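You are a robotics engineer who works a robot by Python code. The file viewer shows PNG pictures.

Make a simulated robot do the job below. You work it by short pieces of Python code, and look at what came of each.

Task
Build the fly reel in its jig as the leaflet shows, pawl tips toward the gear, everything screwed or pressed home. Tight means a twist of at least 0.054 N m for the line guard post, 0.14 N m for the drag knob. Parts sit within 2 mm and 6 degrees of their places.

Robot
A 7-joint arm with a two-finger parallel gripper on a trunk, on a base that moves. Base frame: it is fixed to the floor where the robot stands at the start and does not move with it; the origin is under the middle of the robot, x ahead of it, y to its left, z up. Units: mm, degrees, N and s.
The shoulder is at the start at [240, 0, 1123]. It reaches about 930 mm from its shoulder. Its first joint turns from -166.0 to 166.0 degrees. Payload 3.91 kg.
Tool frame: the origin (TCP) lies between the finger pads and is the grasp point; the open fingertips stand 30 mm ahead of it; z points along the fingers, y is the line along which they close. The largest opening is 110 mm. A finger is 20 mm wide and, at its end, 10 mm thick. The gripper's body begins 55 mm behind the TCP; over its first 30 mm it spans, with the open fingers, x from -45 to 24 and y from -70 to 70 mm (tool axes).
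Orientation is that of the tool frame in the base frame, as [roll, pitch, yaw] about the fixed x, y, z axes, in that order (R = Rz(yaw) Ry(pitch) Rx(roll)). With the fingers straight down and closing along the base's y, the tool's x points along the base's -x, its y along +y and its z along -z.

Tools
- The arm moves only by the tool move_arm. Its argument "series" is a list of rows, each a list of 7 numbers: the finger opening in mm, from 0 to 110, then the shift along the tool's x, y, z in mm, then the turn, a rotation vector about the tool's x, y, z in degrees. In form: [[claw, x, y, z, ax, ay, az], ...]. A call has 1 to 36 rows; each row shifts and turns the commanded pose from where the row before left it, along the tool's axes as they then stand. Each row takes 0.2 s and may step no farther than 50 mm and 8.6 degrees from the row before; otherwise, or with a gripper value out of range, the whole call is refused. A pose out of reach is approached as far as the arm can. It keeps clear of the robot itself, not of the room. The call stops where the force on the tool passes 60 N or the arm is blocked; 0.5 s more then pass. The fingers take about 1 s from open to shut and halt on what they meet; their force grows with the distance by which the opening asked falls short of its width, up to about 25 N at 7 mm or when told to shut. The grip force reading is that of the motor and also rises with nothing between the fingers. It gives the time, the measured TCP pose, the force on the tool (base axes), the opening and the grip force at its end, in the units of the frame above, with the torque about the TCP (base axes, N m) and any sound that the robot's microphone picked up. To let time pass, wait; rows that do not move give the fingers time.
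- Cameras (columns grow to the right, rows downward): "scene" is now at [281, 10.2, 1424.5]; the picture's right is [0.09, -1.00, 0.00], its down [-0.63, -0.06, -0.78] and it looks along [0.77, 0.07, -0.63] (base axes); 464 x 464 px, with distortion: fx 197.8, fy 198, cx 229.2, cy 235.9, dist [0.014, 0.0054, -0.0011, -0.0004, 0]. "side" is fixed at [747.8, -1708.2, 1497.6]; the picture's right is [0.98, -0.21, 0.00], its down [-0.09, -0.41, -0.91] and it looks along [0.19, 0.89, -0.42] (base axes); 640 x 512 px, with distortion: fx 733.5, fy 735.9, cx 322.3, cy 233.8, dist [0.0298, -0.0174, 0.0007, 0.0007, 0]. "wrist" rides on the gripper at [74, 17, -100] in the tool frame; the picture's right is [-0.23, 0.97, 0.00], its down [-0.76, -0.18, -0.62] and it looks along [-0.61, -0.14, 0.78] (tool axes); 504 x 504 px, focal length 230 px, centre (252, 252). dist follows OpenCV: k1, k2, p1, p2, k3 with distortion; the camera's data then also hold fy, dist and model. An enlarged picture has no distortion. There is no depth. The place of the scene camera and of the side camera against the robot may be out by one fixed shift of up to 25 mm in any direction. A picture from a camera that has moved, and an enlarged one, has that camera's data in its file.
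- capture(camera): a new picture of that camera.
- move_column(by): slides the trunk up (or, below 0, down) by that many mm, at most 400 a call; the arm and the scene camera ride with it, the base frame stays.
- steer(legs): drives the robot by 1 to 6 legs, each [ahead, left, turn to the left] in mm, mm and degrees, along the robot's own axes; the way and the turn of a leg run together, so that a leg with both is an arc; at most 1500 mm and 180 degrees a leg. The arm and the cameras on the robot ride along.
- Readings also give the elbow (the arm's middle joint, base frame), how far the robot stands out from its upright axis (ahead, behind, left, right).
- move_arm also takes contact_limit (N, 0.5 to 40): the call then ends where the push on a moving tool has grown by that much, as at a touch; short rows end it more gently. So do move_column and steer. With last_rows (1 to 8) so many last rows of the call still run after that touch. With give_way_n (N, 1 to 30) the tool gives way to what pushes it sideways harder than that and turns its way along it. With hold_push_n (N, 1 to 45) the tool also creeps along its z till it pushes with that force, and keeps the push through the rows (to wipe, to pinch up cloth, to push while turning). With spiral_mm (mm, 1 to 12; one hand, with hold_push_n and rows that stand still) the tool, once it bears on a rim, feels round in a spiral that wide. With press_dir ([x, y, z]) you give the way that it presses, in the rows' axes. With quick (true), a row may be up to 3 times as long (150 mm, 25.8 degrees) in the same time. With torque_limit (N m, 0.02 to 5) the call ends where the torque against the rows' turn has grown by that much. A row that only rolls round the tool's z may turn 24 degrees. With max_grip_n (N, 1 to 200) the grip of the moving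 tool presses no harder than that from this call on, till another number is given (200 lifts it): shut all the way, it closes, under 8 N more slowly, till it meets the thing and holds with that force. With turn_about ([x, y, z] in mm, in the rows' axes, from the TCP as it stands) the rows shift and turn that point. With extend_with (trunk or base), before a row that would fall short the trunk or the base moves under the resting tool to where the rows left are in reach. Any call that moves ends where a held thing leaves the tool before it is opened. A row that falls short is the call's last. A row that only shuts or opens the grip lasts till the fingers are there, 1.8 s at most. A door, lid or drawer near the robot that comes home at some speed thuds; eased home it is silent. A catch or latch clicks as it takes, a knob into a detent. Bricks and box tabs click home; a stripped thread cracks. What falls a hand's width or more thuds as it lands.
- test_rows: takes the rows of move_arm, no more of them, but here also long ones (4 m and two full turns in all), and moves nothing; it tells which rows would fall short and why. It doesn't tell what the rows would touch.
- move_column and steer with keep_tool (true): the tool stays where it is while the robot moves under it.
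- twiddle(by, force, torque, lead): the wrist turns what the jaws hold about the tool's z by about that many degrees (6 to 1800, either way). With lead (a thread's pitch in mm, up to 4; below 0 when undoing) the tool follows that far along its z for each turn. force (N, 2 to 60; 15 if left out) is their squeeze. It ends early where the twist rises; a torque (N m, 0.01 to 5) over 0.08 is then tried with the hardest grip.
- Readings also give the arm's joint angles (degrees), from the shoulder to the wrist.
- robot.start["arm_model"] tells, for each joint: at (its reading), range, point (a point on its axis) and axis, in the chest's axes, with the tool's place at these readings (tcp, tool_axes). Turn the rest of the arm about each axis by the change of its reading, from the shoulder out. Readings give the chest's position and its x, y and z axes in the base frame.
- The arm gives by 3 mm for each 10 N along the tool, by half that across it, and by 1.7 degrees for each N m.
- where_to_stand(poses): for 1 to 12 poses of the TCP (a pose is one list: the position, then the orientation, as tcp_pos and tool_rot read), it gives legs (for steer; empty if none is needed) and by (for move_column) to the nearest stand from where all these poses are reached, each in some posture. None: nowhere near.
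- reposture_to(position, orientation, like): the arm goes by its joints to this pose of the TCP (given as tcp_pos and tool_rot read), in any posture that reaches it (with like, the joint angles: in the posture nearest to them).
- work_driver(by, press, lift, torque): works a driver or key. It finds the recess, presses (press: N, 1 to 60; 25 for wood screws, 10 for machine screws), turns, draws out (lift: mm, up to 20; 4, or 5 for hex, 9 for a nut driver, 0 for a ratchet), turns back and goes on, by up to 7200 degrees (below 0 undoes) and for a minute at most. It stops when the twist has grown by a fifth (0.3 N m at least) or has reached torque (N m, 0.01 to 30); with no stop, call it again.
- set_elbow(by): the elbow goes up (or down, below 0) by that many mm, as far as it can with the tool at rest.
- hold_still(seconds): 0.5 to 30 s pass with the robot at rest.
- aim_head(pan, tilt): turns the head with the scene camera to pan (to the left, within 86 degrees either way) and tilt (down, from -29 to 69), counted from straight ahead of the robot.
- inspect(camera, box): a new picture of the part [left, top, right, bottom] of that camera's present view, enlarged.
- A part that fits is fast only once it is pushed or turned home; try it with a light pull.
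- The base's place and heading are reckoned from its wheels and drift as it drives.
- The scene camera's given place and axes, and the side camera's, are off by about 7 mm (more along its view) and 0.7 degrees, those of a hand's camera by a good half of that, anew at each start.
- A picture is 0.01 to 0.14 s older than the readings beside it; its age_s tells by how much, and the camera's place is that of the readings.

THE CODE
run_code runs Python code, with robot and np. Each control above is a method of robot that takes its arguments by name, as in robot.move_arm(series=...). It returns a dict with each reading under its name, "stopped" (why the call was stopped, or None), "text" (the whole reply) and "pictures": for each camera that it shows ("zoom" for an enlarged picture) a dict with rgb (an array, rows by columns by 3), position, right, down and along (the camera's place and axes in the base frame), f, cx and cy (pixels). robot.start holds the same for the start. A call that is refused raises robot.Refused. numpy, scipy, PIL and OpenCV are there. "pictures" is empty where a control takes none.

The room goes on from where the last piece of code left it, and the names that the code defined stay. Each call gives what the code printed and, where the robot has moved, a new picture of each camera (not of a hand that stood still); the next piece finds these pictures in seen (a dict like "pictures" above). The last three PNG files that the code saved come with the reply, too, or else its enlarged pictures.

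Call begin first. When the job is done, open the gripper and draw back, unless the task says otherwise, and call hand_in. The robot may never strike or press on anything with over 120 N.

Request:
begin()

```text
The code runs in /workdir/runs/start0.
time_s: 0.0
tcp_pos: [452.1, 219.1, 1160.0]
tool_rot: [180.0, 0.0, -180.0]
contact_force: [0.0, 0.3, 0.8]
torque: [0.04, -0.01, 0.01]
gripper_width: 110.1
finger_force: 0.1
joint angles: [-107.5, 98.1, 50.7, 125.9, 57.8, 115.2, 151.4]
elbow: [160.2, 344.0, 1194.1]
trunk travel left (down, up): [-638.0, 45.0]
robot x, y, heading: [-2.0, 0.6, 0.1]
stands out: [503.0, 340.0, 419.0, 340.0]
chest position: [139.8, -0.2, 1123.0]
chest axes: [[1.0, 0.0, 0.0], [0.0, 1.0, 0.0], [0.0, 0.0, 1.0]]
head pan, tilt: [5.2, 39.0]
at 0 s; pictures: scene, wrist, side
```

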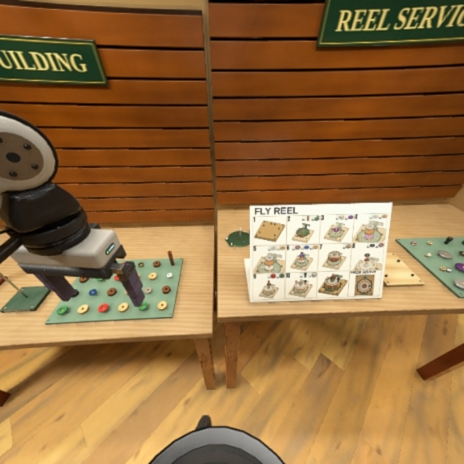

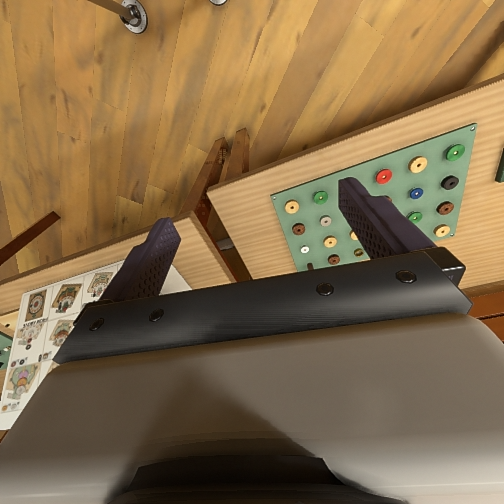

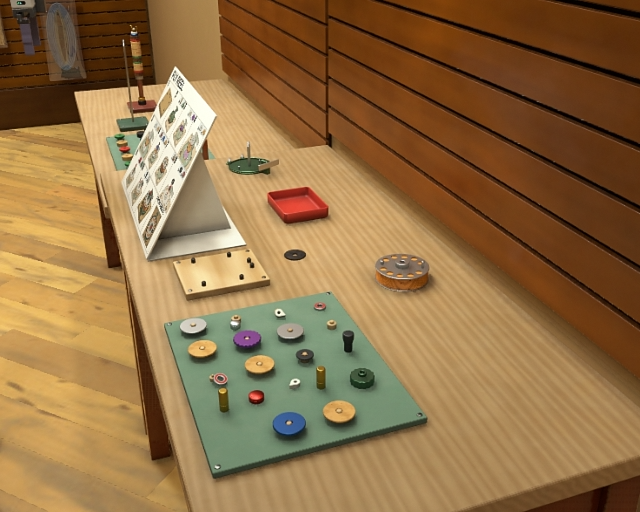

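```python
import time
from PIL import Image
print(robot.start.keys())
print(robot.start['arm_model'])
def save(p,name,scale=1):
    im=Image.fromarray(p['rgb'])
    if scale!=1: im=im.resize((int(im.width*scale),int(im.height*scale)),Image.LANCZOS)
    im.save(name)
r=robot.inspect(camera='scene',box=[240,170,400,330])
p=r['pictures']['zoom']; print({k:v for k,v in p.items() if k!='rgb'}, p['rgb'].shape)
save(p,'a.png',2)
r=robot.inspect(camera='side',box=[150,240,450,490]);save(r['pictures']['zoom'],'b.png',1.5)
print(r['text'])
```

```text
dict_keys(['stopped', 'text', 'time_s', 'tcp_pos', 'tool_rot', 'contact_force', 'torque', 'gripper_width', 'finger_force', 'joint angles', 'elbow', 'trunk travel left (down, up)', 'robot x, y, heading', 'stands out', 'chest position', 'chest axes', 'head pan, tilt', 'pictures', 'arm_model'])
{'at': [-107.52, 98.11, 50.67, 125.89, 57.81, 115.16, 151.38], 'range': [[-164.0, 164.0], [-66.0, 124.0], [-147.0, 147.0], [2.0, 147.0], [-164.0, 164.0], [-115.0, 115.0], [-172.0, 172.0]], 'point': [[100.0, 0.0, 100.0], [100.0, 0.0, 0.0], [67.8, 102.0, 15.2], [19.7, 345.1, 72.9], [118.4, 325.1, 138.9], [312.8, 218.9, 243.1], [312.9, 218.9, 173.1]], 'axis': [[0.0, 0.0, -1.0], [0.9536, 0.3011, 0.0], [-0.2981, 0.9441, 0.141], [0.5715, 0.2949, -0.7658], [0.7942, -0.4338, 0.4256], [0.4794, 0.8776, 0.0], [0.0004, -0.0002, -1.0]], 'slides': [False, False, False, False, False, False, False], 'tcp': [312.9, 218.9, 38.1], 'tool_axes': [[-1.0, 0.0004, -0.0004], [0.0004, 1.0, -0.0002], [0.0004, -0.0002, -1.0]]}
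{'position': array([ 281. ,   10.2, 1424.5]), 'right': array([ 0.0914, -0.9958,  0.    ]), 'down': array([-0.6263, -0.0575, -0.7775]), 'along': array([ 0.7742,  0.0711, -0.6289]), 'f': 575.4, 'cx': -29.3, 'cy': 190.9, 'age_s': 0.036} (464, 464, 3)
2.06 times; it has an f, cx and cy of its own
at 0 s; pictures: a.png, b.png
```

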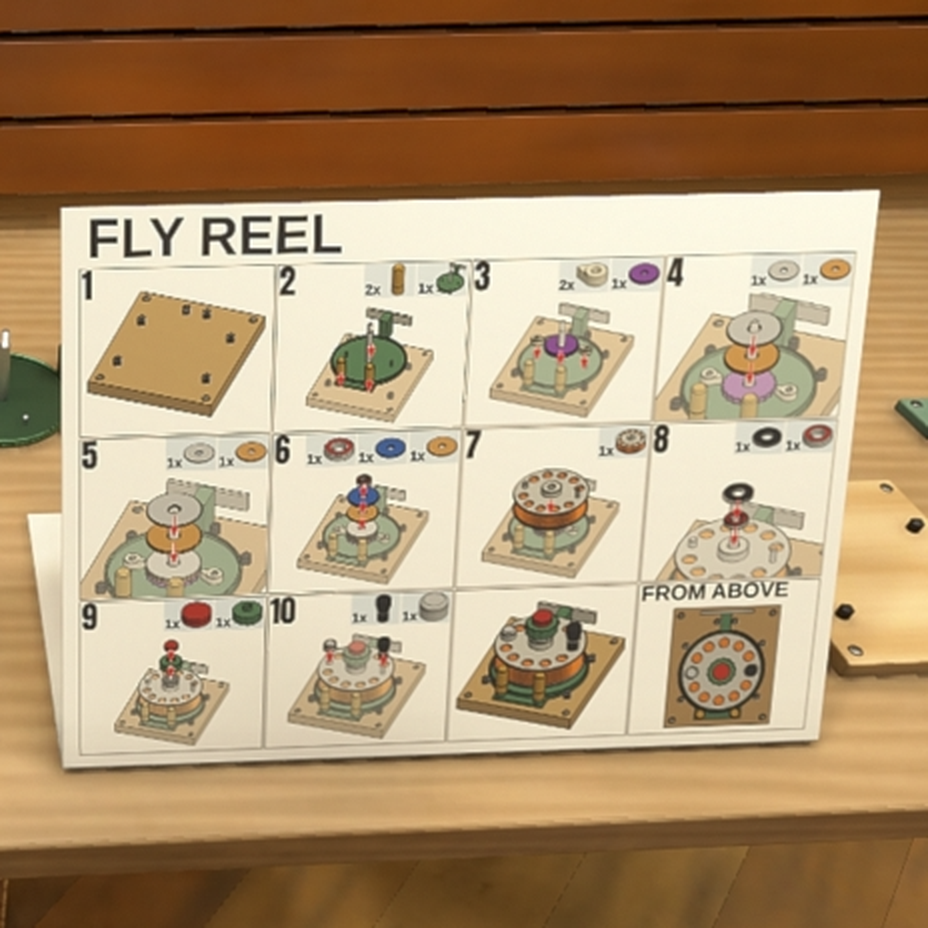

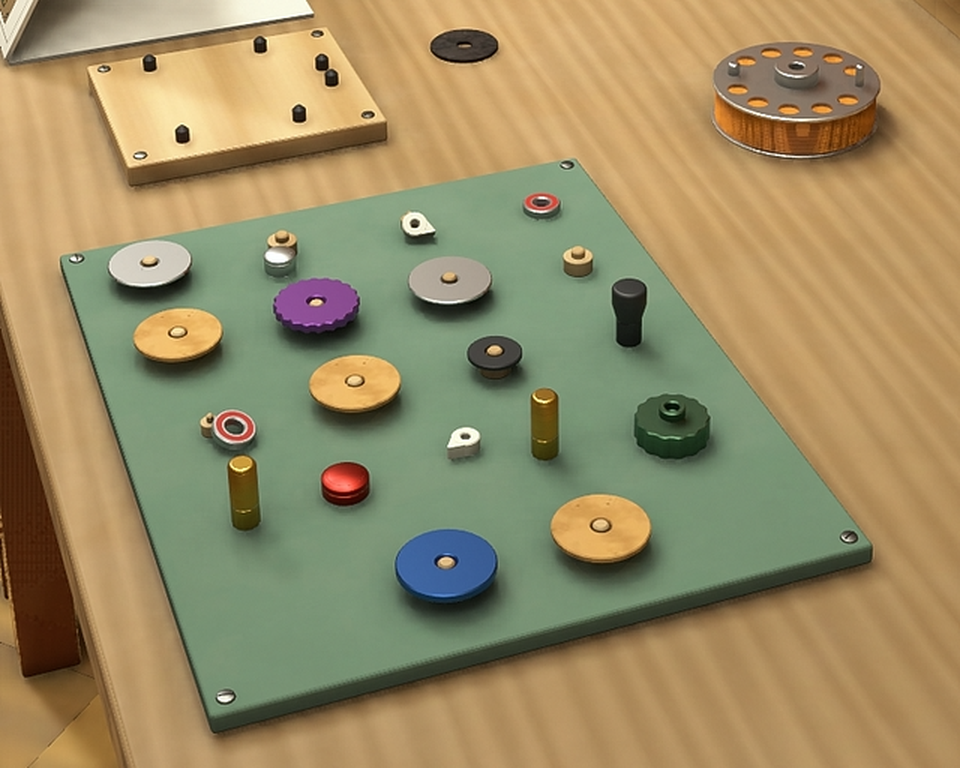

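```python
def zoom(cam,box,name=None,scale=2):
    r=robot.inspect(camera=cam,box=[float(b) for b in box]); p=r['pictures']['zoom']
    if name: save(p,name,scale)
    return p
zoom('scene',[248,200,325,277],'a.png',2.4)
zoom('scene',[318,200,395,277],'b.png',2.4)
zoom('scene',[248,240,325,317],'c.png',2.4)
```

```text
at 0 s; pictures: a.png, b.png, c.png
```

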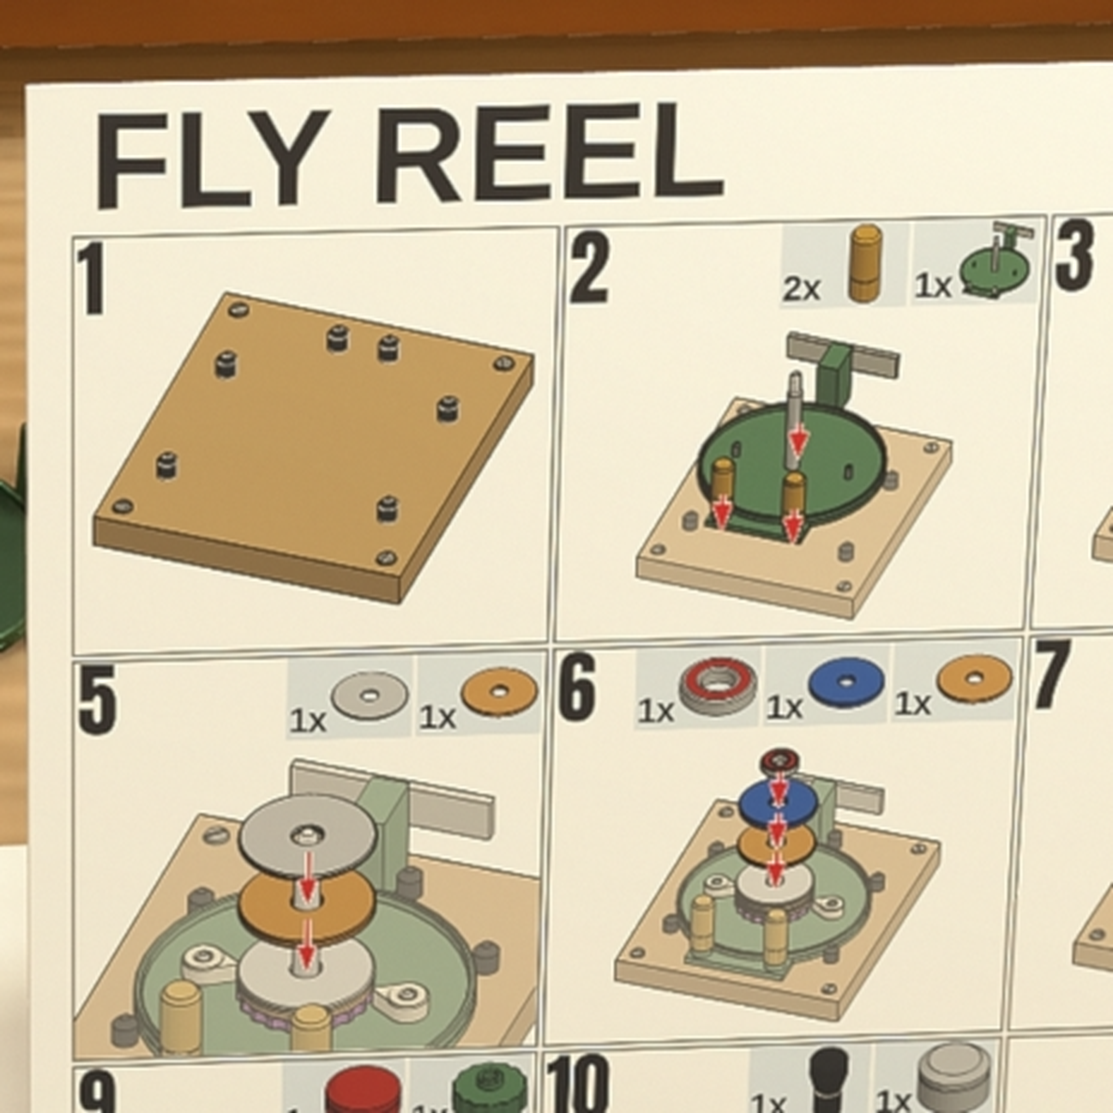

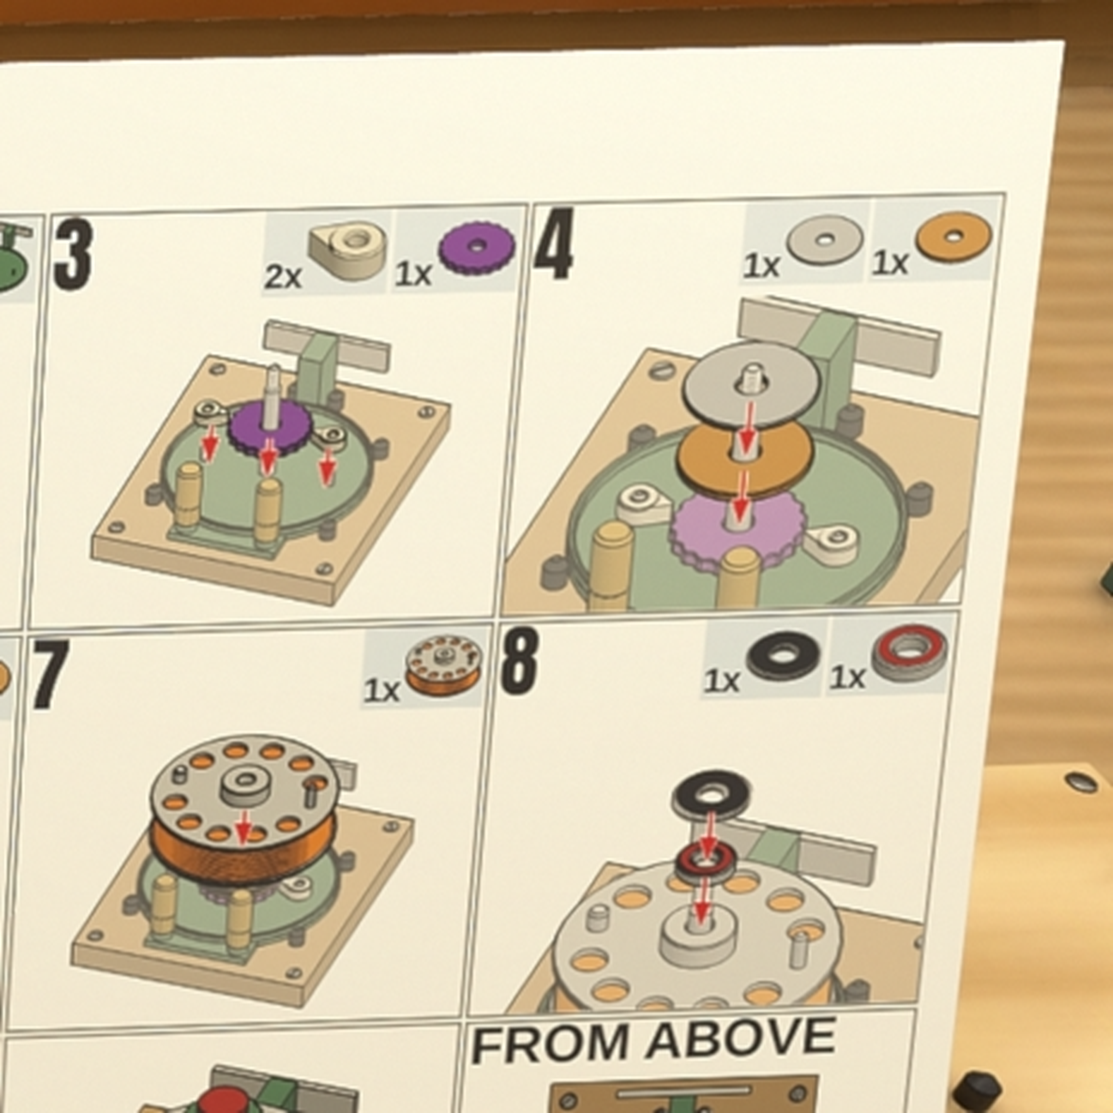

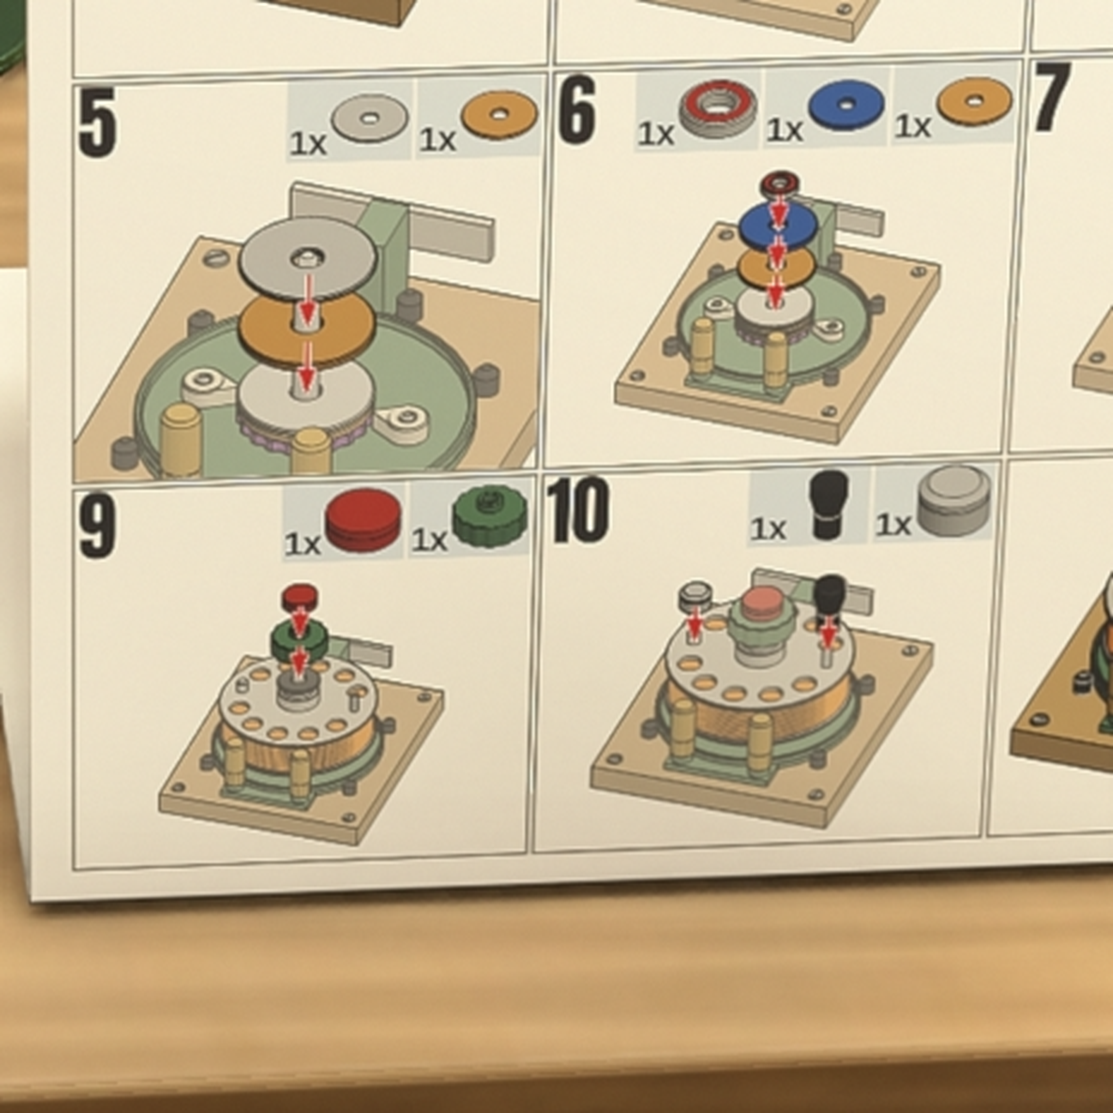

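```python
zoom('scene',[316,235,393,312],'a.png',2.4)
zoom('side',[200,120,340,232],'b.png',1.6)
zoom('side',[160,220,440,300],'c.png',1.8)
```

```text
at 0 s; pictures: a.png, b.png, c.png
```

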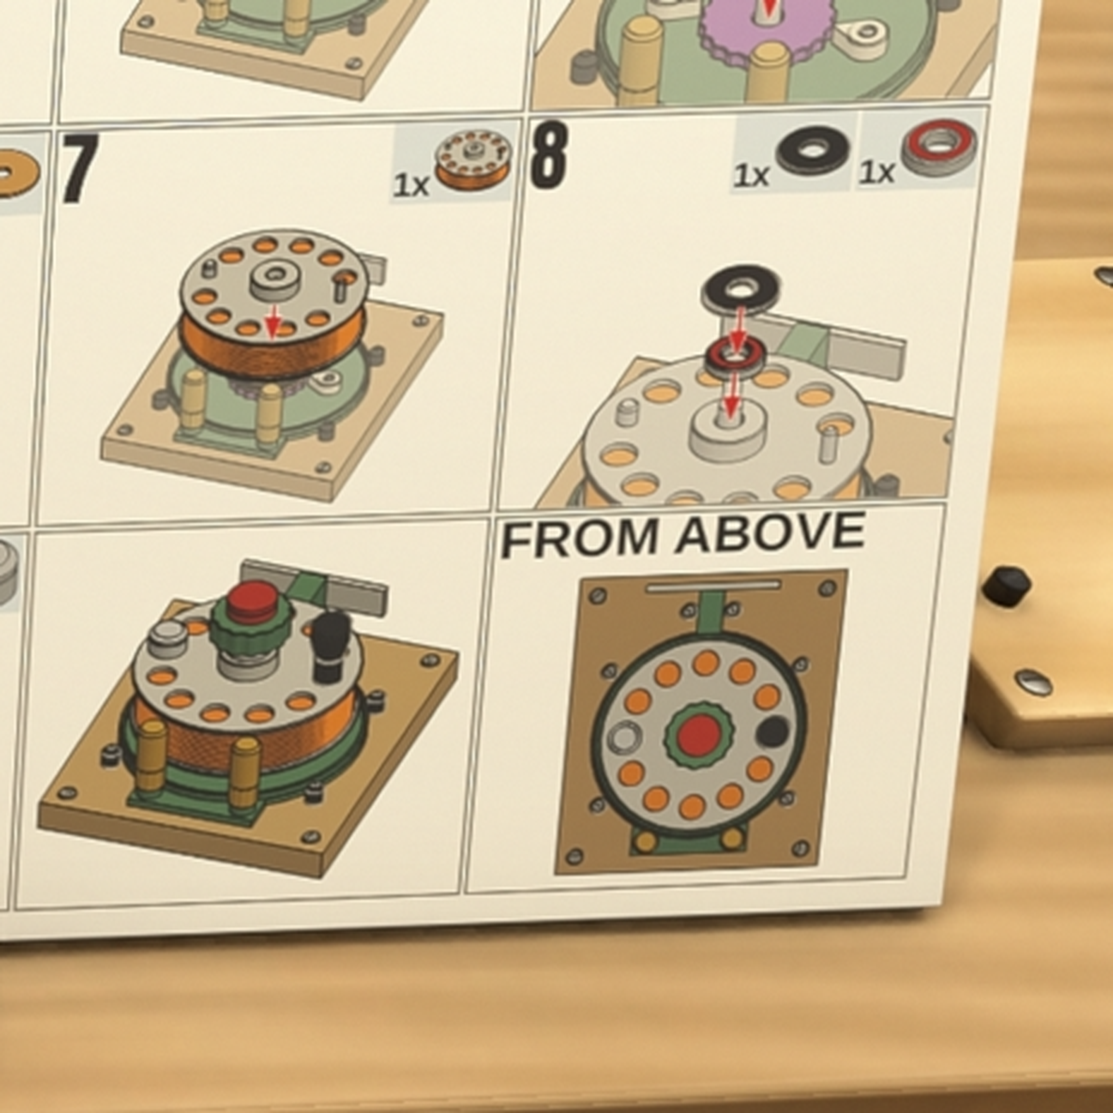

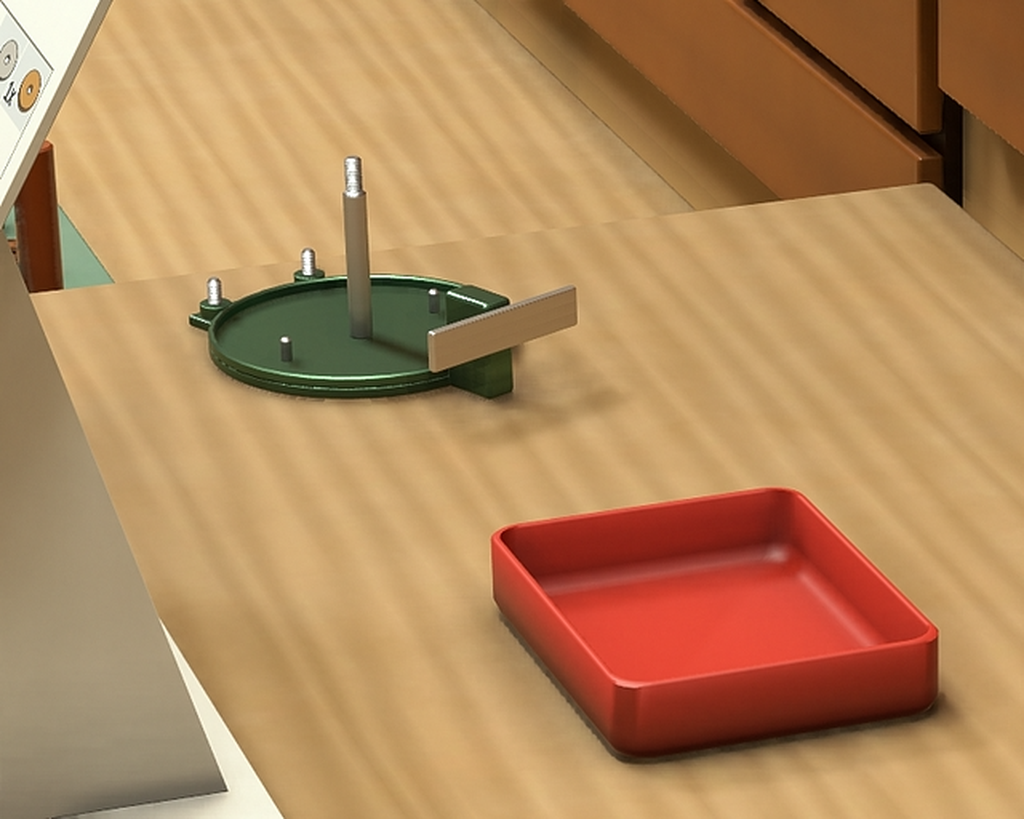

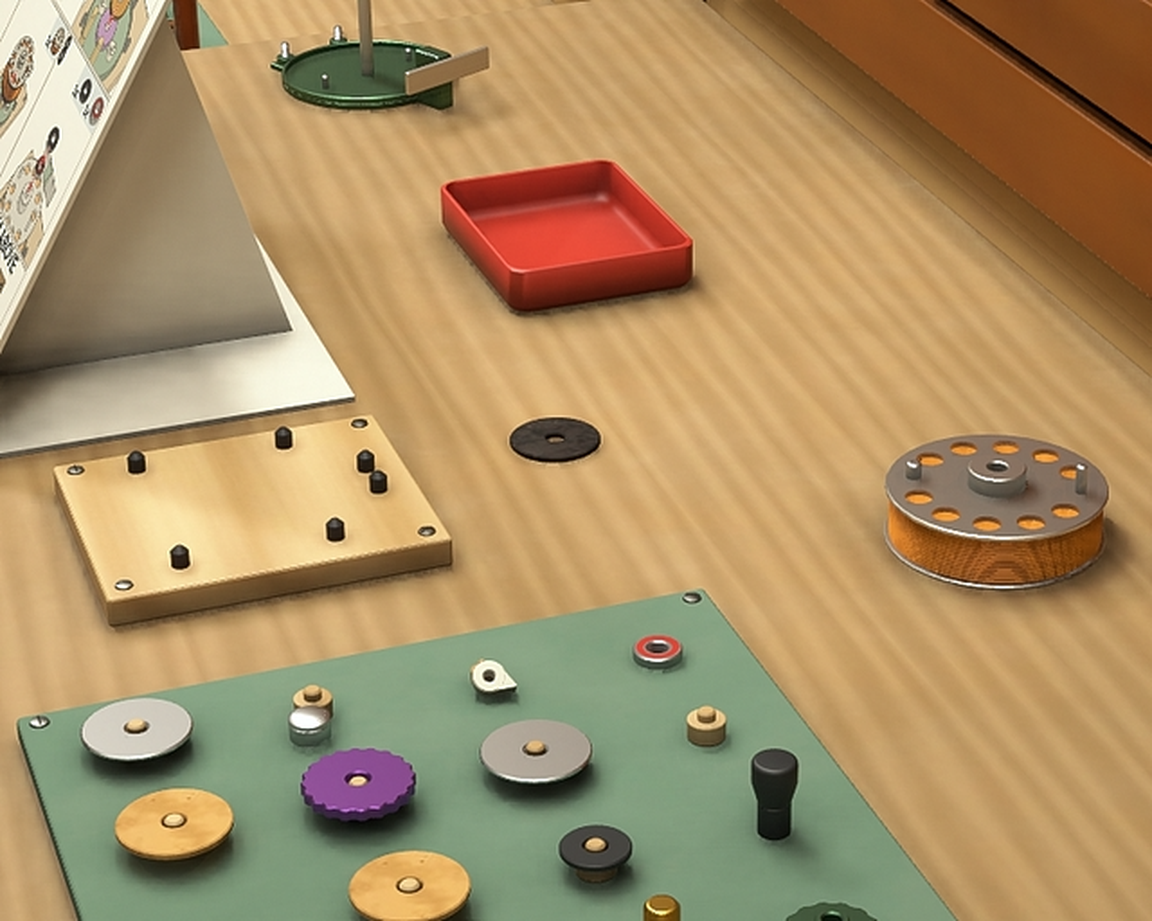

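```python
import cv2
from scipy.spatial.transform import Rotation as Rot
np.set_printoptions(precision=2,suppress=True,linewidth=160)
def ray(p,u,v):
    f=p['f']; fy=p.get('fy',f)
    if 'dist' in p and p['dist'] is not None:
        K=np.array([[f,0,p['cx']],[0,fy,p['cy']],[0,0,1.]])
        x,y=cv2.undistortPoints(np.array([[[u,v]]],float),K,np.array(p['dist'],float))[0,0]
    else: x,y=(u-p['cx'])/f,(v-p['cy'])/fy
    d=np.array(p['along'])+x*np.array(p['right'])+y*np.array(p['down'])
    return np.array(p['position'],float),d/np.linalg.norm(d)
def onz(p,u,v,z):
    o,d=ray(p,u,v); return o+d*(z-o[2])/d[2]
def proj(p,P):
    q=np.array(P,float)-p['position']; c=np.array([q@p['right'],q@p['down'],q@p['along']])
    f=p['f']; fy=p.get('fy',f)
    if 'dist' in p and p['dist'] is not None:
        K=np.array([[f,0,p['cx']],[0,fy,p['cy']],[0,0,1.]])
        return cv2.projectPoints(c[None],np.zeros(3),np.zeros(3),K,np.array(p['dist'],float))[0][0,0]
    return np.array([p['cx']+f*c[0]/c[2],p['cy']+fy*c[1]/c[2]])
def tri(rays):
    A=np.zeros((3,3));b=np.zeros(3)
    for o,d in rays:
        M=np.eye(3)-np.outer(d,d);A+=M;b+=M@o
    P=np.linalg.solve(A,b)
    return P,[float(np.linalg.norm(np.cross(P-o,d))) for o,d in rays]
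S0=robot.start['pictures']
print({k:v for k,v in S0['side'].items() if k!='rgb'})
print({k:v for k,v in S0['wrist'].items() if k!='rgb'})
print(tri([ray(S0['scene'],391,202),ray(S0['side'],216,116)]))
print(tri([ray(S0['scene'],250,205),ray(S0['side'],176,67)]))
print(tri([ray(S0['scene'],381,297),ray(S0['side'],148,260)]))
print(tri([ray(S0['scene'],395,238),ray(S0['side'],329,292)]))
r=robot.aim_head(pan=-35,tilt=40)
print(r['text'])
```

```text
{'position': array([  747.8, -1708.2,  1497.6]), 'right': array([ 0.98, -0.21,  0.  ]), 'down': array([-0.09, -0.41, -0.91]), 'along': array([ 0.19,  0.89, -0.42]), 'f': 733.5, 'cx': 322.3, 'cy': 233.8, 'fy': 735.9, 'dist': array([ 0.03, -0.02,  0.  ,  0.  ,  0.  ]), 'model': 'radial', 'age_s': 0.09}
{'position': array([ 377.9,  234.9, 1260.8]), 'right': array([0.23, 0.97, 0.  ]), 'down': array([ 0.76, -0.18,  0.62]), 'along': array([ 0.61, -0.14, -0.78]), 'f': 229.5, 'cx': 252.0, 'cy': 252.0, 'age_s': 0.046}
(array([ 836.22, -411.53, 1134.82]), [0.189941154229863, 0.1899411542292007])
(array([ 780.58,   -3.5 , 1138.23]), [1.2949037940851629, 1.2949037940849326])
(array([ 692.78, -435.6 ,  874.59]), [1.4803959707633174, 1.4803959707632772])
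(array([ 996.88, -633.48,  879.54]), [2.848310401110337, 2.8483104011103384])
time_s: 1.5
tcp_pos: [452.1, 219.1, 1160.0]
tool_rot: [180.0, 0.0, -180.0]
contact_force: [0.0, -0.7, -0.2]
torque: [-0.01, 0.01, 0.01]
gripper_width: 110.1
finger_force: 0.1
joint angles: [-107.5, 98.1, 50.7, 125.9, 57.8, 115.2, 151.4]
elbow: [160.2, 344.0, 1194.1]
trunk travel left (down, up): [-638.0, 45.0]
robot x, y, heading: [-2.0, 0.6, 0.1]
stands out: [503.0, 340.0, 419.0, 340.0]
chest position: [139.8, -0.2, 1123.0]
chest axes: [[1.0, 0.0, 0.0], [0.0, 1.0, 0.0], [0.0, 0.0, 1.0]]
head pan, tilt: [-35.0, 39.9]
at 1 s; pictures: scene, wrist, side
```

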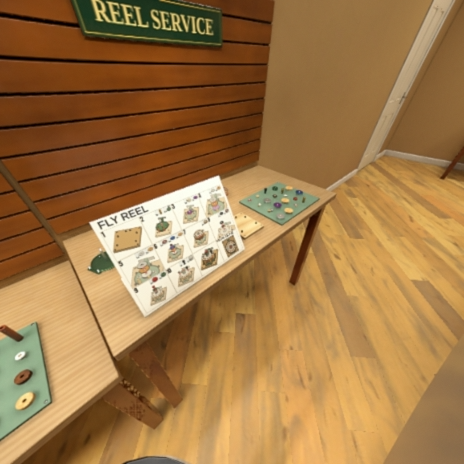

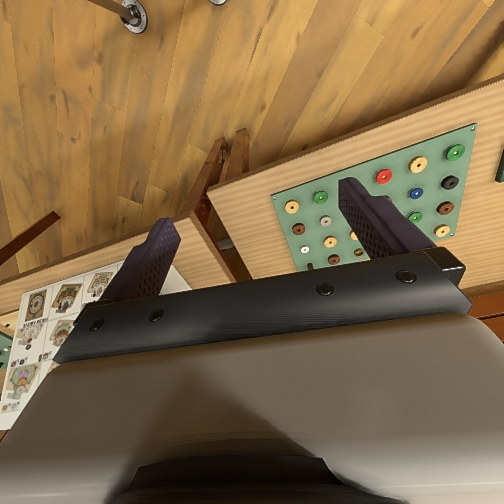

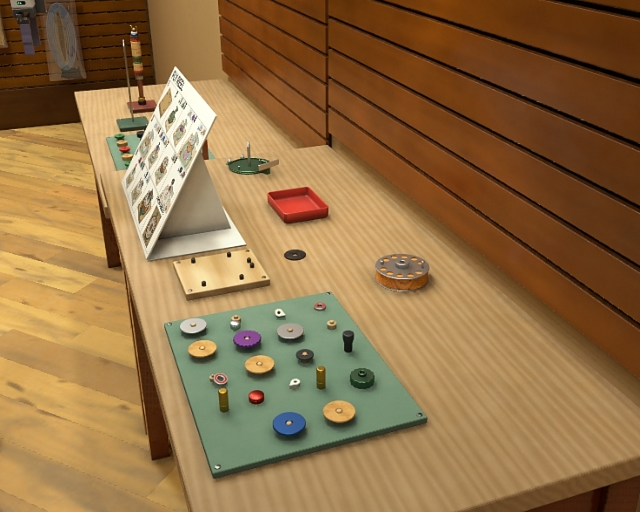

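```python
sd=S0['side']; ZT=872
for n,(u,v,z) in dict(frame=(249,166,ZT+4),tray=(298,208,ZT),washer=(294,255,ZT),spool=(402,277,ZT),jig1=(173,263,ZT+12),jig2=(250,249,ZT+12),jig3=(269,278,ZT+12),jig4=(186,294,ZT+12),mat1=(164,322,ZT+6),mat2=(329,292,ZT+6),mat3=(427,417,ZT+6),mat4=(213,473,ZT+6),edge1=(192,511,ZT),edge2=(120,256,ZT),back1=(330,146,ZT),back2=(639,407,ZT),end1=(639,477,ZT),end2=(490,511,ZT),lf1=(148,260,ZT),lf2=(246,245,ZT)).items():
    print(n,onz(sd,u,v,z))
r=robot.aim_head(pan=-85,tilt=45)
save(robot.capture(camera='scene')['pictures']['scene'],'a.png',1.5)
r=robot.aim_head(pan=85,tilt=45)
save(robot.capture(camera='scene')['pictures']['scene'],'b.png',1.5)
r=robot.aim_head(pan=0,tilt=65)
save(robot.capture(camera='scene')['pictures']['scene'],'c.png',1.5)
```

```text
frame [941.54  38.7  876.  ]
tray [1013.63 -245.27  872.  ]
washer [ 963.59 -470.38  872.  ]
spool [1137.68 -599.02  872.  ]
jig1 [ 737.02 -478.74  884.  ]
jig2 [ 882.14 -451.    884.  ]
jig3 [ 900.15 -573.78  884.  ]
jig4 [ 754.64 -599.88  884.  ]
mat1 [ 716.08 -672.66  878.  ]
mat2 [ 994.72 -634.76  878.  ]
mat3 [1046.27 -984.04  878.  ]
mat4 [  765.16 -1026.49   878.  ]
edge1 [  737.69 -1074.01   872.  ]
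edge2 [ 639.48 -403.39  872.  ]
back1 [1179.45  163.91  872.  ]
back2 [ 1333.61 -1016.37   872.  ]
end1 [ 1256.09 -1132.2    872.  ]
end2 [ 1062.68 -1144.77   872.  ]
lf1 [ 691.33 -432.02  872.  ]
lf2 [ 879.35 -406.95  872.  ]
at 8 s; pictures: scene, wrist, side, a.png, b.png, c.png
```

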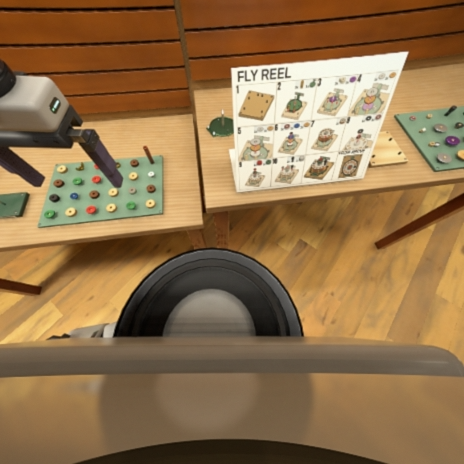

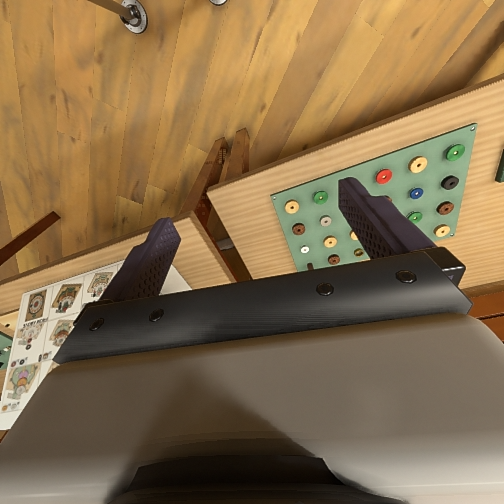

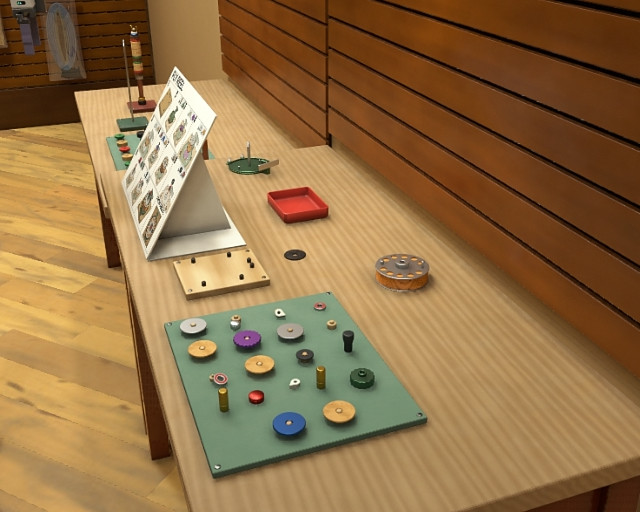

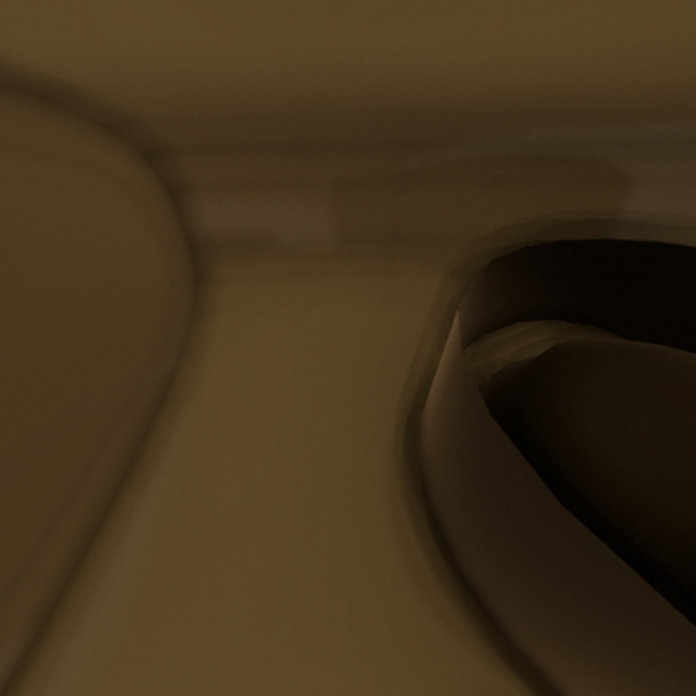

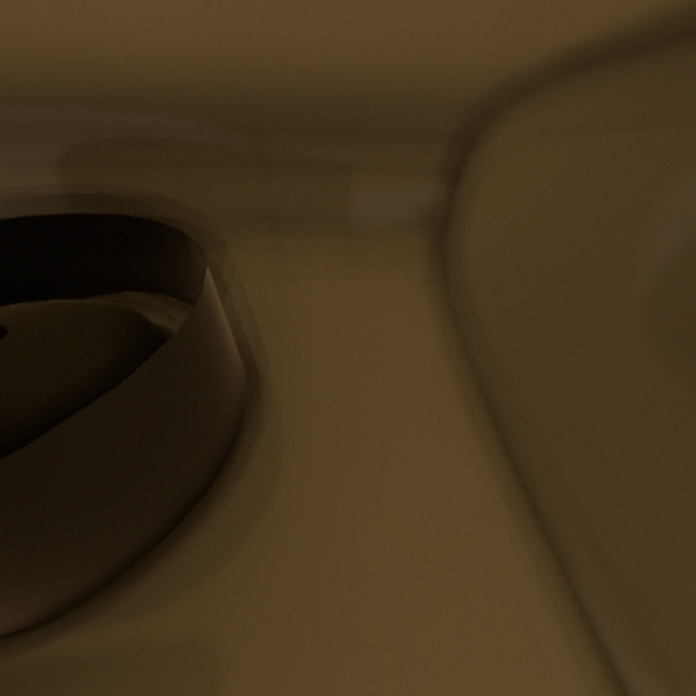

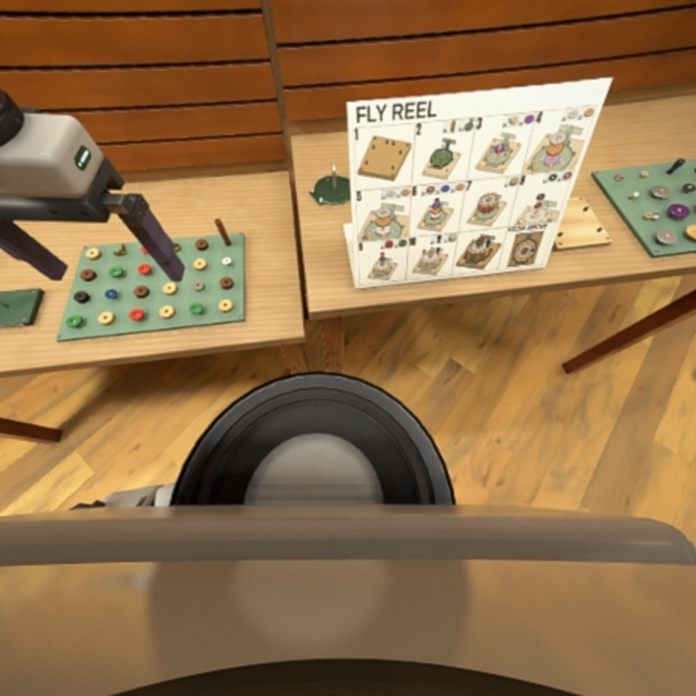

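```python
ST={}
def upd(r):
    ST['r']=r; ST['p']=np.array(r['tcp_pos'],float); ST['R']=Rot.from_euler('xyz',r['tool_rot'],degrees=True).as_matrix()
    return r
def brief(r,tag=''):
    extra=[l for l in r['text'].split('\n') if not any(l.startswith(k) for k in ['time_s','tcp_pos','tool_rot','contact_force','torque:','gripper_width','finger_force','joint angles','elbow','trunk travel','robot x','stands out','chest','head pan'])]
    print(tag,'t',r['time_s'],'p',r['tcp_pos'],'rot',r['tool_rot'],'F',r['contact_force'],'T',r['torque'],'w',r['gripper_width'],'g',r['finger_force'],'stop',r['stopped'],extra)
def Rdown(yaw):
    # yaw: heading in which the wrist camera looks (0 = base +x)
    return Rot.from_euler('xyz',[180,0,180+yaw],degrees=True).as_matrix()
ST['claw']=110.
def rows_to(p0,R0,p1,R1,claw,step=40,astep=7):
    rv=Rot.from_matrix(R0.T@R1).as_rotvec()
    n=int(max(1,np.ceil(np.linalg.norm(p1-p0)/step),np.ceil(np.degrees(np.linalg.norm(rv))/astep)))
    rows=[];R=R0.copy();dR=Rot.from_rotvec(rv/n).as_matrix()
    for i in range(n):
        d=R.T@((p1-p0)/n); rows.append([float(claw)]+[float(x) for x in d]+[float(x) for x in np.degrees(rv/n)]); R=R@dR
    return rows
def arm(rows,**kw):
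    r=upd(robot.move_arm(series=rows,**kw)); return r
r=robot.aim_head(pan=25,tilt=45); upd(r)
print({k:v for k,v in r.items() if k not in('text','pictures')})
r=arm([[0,0,0,0,0,0,0]]);brief(r); print(r['pictures'].keys())
save(robot.capture(camera='wrist')['pictures']['wrist'],'a.png',2)
zoom('scene',[40,120,260,340],'b.png',2)
```

```text
{'stopped': None, 'time_s': 9.3, 'tcp_pos': [452.1, 219.1, 1160.0], 'tool_rot': [180.0, 0.0, -180.0], 'contact_force': [0.2, -1.0, 0.5], 'torque': [0.02, 0.0, 0.03], 'gripper_width': 110.1, 'finger_force': 0.0, 'joint angles': [-107.5, 98.1, 50.7, 125.9, 57.8, 115.2, 151.4], 'elbow': [160.2, 344.0, 1194.1], 'trunk travel left (down, up)': [-638.0, 45.0], 'robot x, y, heading': [-2.0, 0.6, 0.1], 'stands out': [503.0, 340.0, 419.0, 340.0], 'chest position': [139.8, -0.2, 1123.0], 'chest axes': [[1.0, 0.0, 0.0], [0.0, 1.0, 0.0], [0.0, 0.0, 1.0]], 'head pan, tilt': [25.0, 45.0]}
 t 10.9 p [452.1, 219.1, 1160.0] rot [180.0, 0.0, -180.0] F [0.8, 0.3, -0.1] T [0.02, 0.04, 0.0] w 0.1 g 16.8 stop None ['mean force: [-0.07, 0.12, 0.04]', "joints allow a turn about the tool's z of: [20.0, -50.0]"]
dict_keys([])
at 11 s; pictures: scene, wrist, side, a.png, b.png
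```

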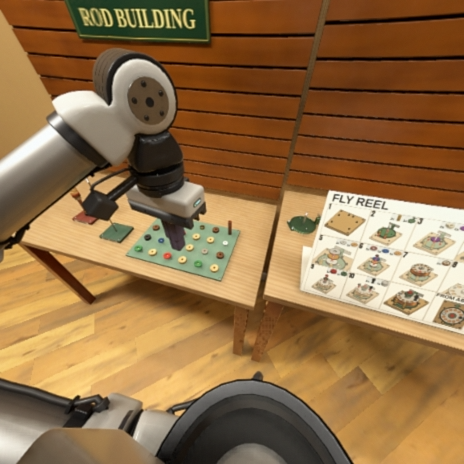

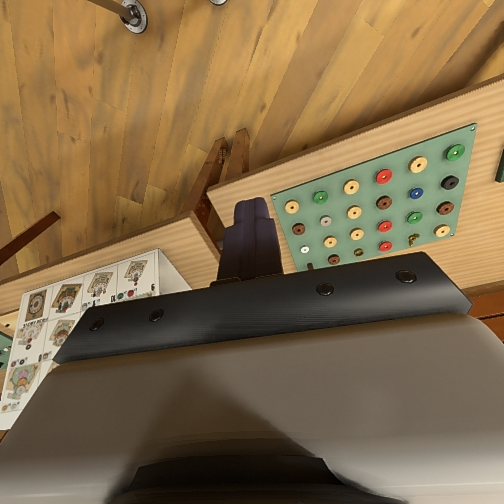

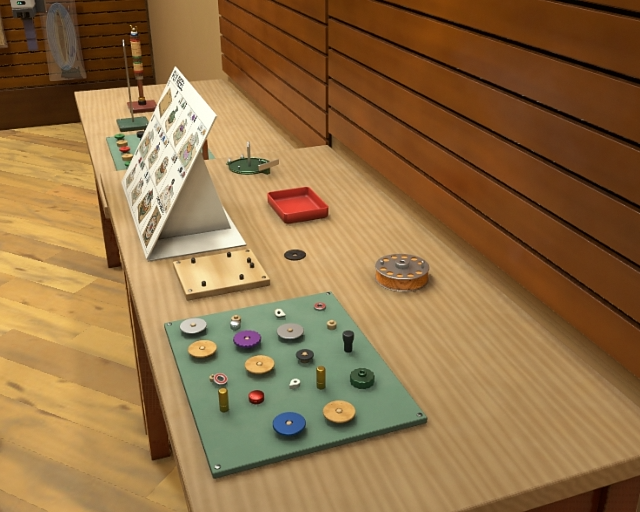

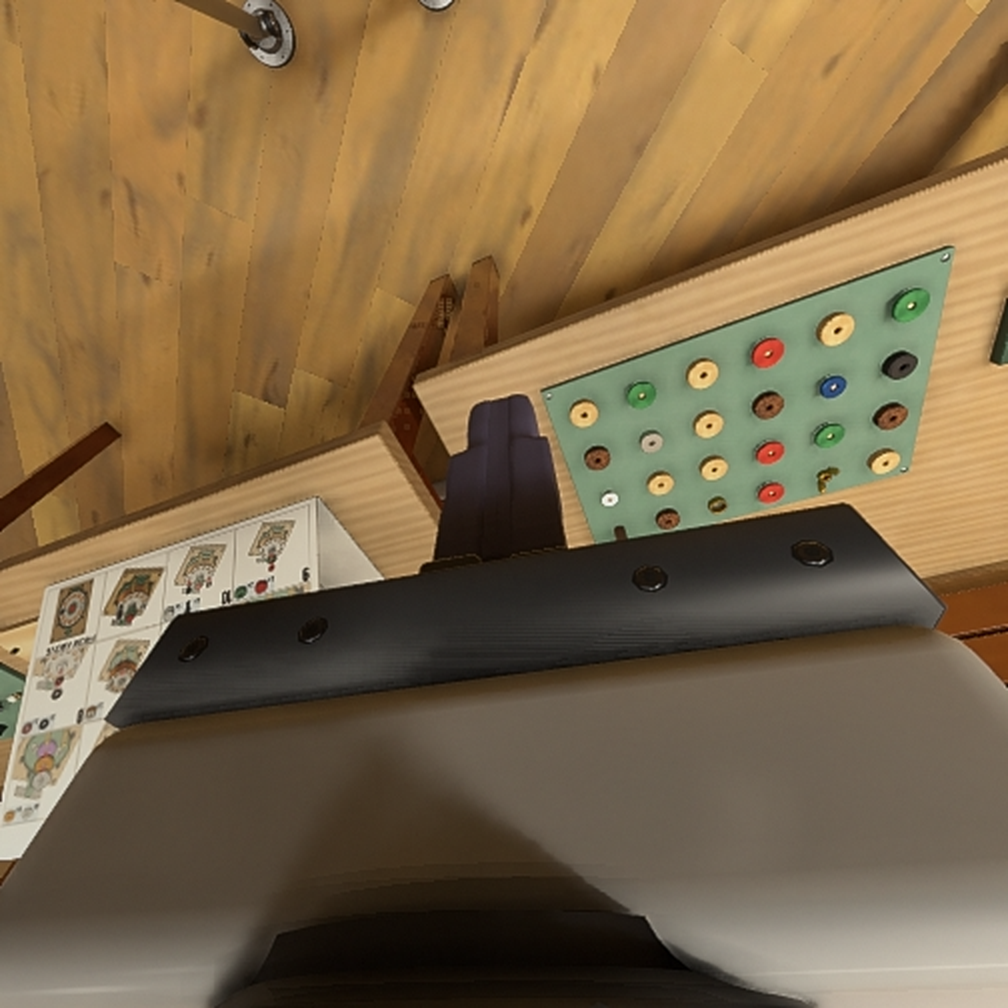

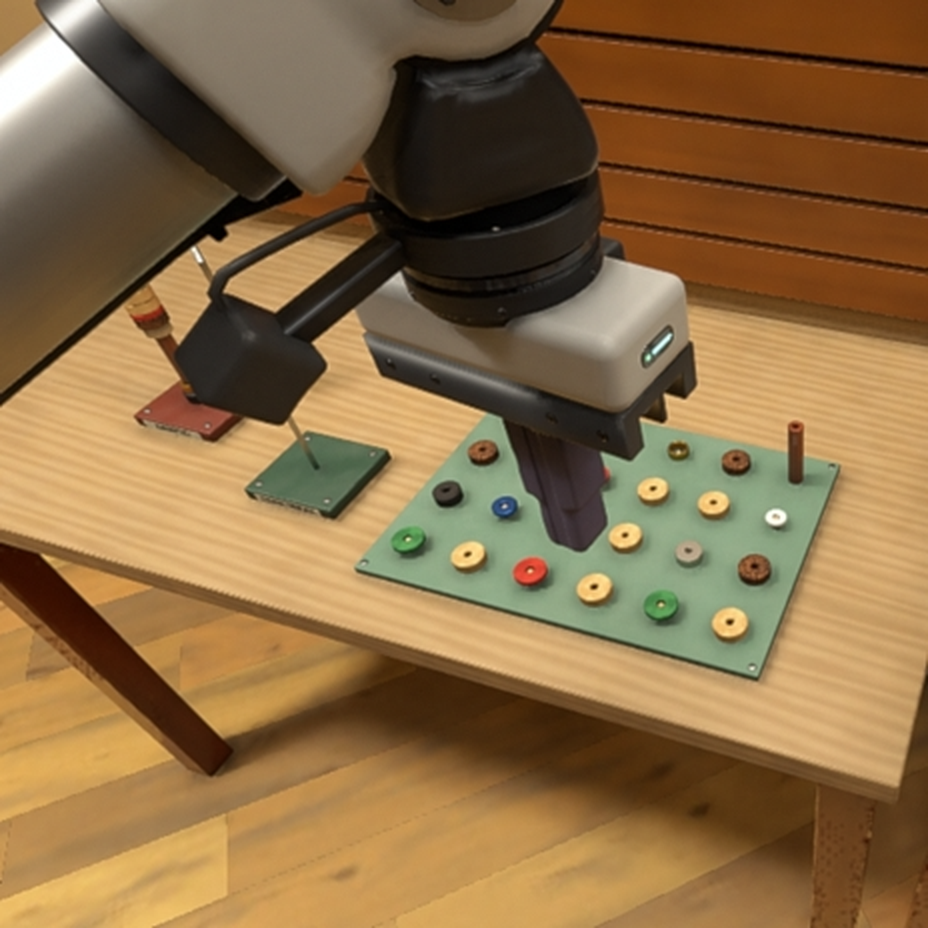

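```python
from scipy.optimize import least_squares
AM=robot.start['arm_model']
q0=np.array(AM['at']);JP=np.array(AM['point']);JA=np.array(AM['axis']);JA/=np.linalg.norm(JA,axis=1)[:,None];RG=np.array(AM['range'])
def fk(q,chest=None,cax=None):
    R=np.eye(3);t=np.zeros(3);pts=[]
    for i in range(7):
        pts.append(R@JP[i]+t)
        Ri=Rot.from_rotvec(JA[i]*np.radians(q[i]-q0[i])).as_matrix()
        ti=JP[i]-Ri@JP[i]
        t=R@ti+t;R=R@Ri
    p=R@np.array(AM['tcp'])+t;Rt=R@np.array(AM['tool_axes']).T
    if chest is None: chest=np.array(ST['r']['chest position']);cax=np.array(ST['r']['chest axes']).T
    return cax@p+chest,cax@Rt,np.array(pts)@cax.T+chest
def ik(p,R,qs,chest=None,cax=None,w=0.02):
    def f(q):
        a,b,_=fk(q,chest,cax)
        return np.r_[a-p,200*Rot.from_matrix(b.T@R).as_rotvec(),w*(q-qs)]
    s=least_squares(f,np.clip(qs,RG[:,0]+1,RG[:,1]-1),bounds=(RG[:,0],RG[:,1]))
    return s.x,np.linalg.norm(s.fun[:6])
print(fk(np.array(r['joint angles'])))
print(fk(np.zeros(7)))
for qs in ([0,50,0,80,0,60,0],[-30,50,30,80,0,60,0],[-30,60,30,80,30,60,150],[-30,60,30,80,-150,-60,0]):
  for yaw in (0,-30):
    q,e=ik(np.array([880,100,1000.]),Rdown(yaw),np.array(qs,float));print(yaw,q,round(e,2),fk(q)[2][3])
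```

```text
(array([ 452.62,  218.66, 1160.91]), array([[-1.,  0., -0.],
       [ 0.,  1., -0.],
       [ 0., -0., -1.]]), array([[ 239.8 ,   -0.2 , 1223.  ],
       [ 239.8 ,   -0.2 , 1123.  ],
       [ 207.63,  101.81, 1138.18],
       [ 159.63,  344.95, 1195.82],
       [ 258.35,  324.92, 1261.78],
       [ 452.76,  218.66, 1365.91],
       [ 452.78,  218.66, 1295.91]]))
(array([239.73,  -0.14, 198.04]), array([[-1., -0., -0.],
       [-0.,  1.,  0.],
       [ 0.,  0., -1.]]), array([[ 239.8 ,   -0.2 , 1223.  ],
       [ 239.8 ,   -0.2 , 1123.  ],
       [ 239.76,   -0.21, 1014.96],
       [ 275.07,   -0.2 ,  762.98],
       [ 239.87,   -0.16,  647.84],
       [ 239.84,   -0.14,  403.04],
       [ 239.79,   -0.18,  333.04]]))
0 [  22.21   94.38  -83.28   62.11  -89.26   97.98 -139.79] 0.03 [ 585.1  -103.29 1154.58]
-30 [  22.22   94.42  -83.34   62.11  -89.19   97.94 -109.79] 0.02 [ 585.07 -103.34 1154.78]
0 [-40.23  98.54  90.19  62.12  82.35  93.81 157.87] 0.03 [ 534.42  202.82 1176.31]
-30 [ -33.42   78.02   53.02   62.08  -59.57 -115.     12.28] 0.02 [ 552.94  172.66 1068.99]
0 [-40.15  96.03  86.01  62.11  86.51  96.32 157.63] 0.01 [ 536.    203.54 1163.17]
-30 [-44.24  96.01  85.79  73.34  90.    93.25 172.  ] 40.54 [ 520.71  224.15 1163.2 ]
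0 [-40.14  96.29  86.46  62.07 -93.92 -96.06 -22.32] 0.01 [ 535.91  203.39 1164.59]
-30 [-40.13  96.03  86.02  62.08 -93.48 -96.32   7.65] 0.01 [ 536.07  203.43 1163.2 ]
at 11 s; pictures: none, as the robot has not moved
```

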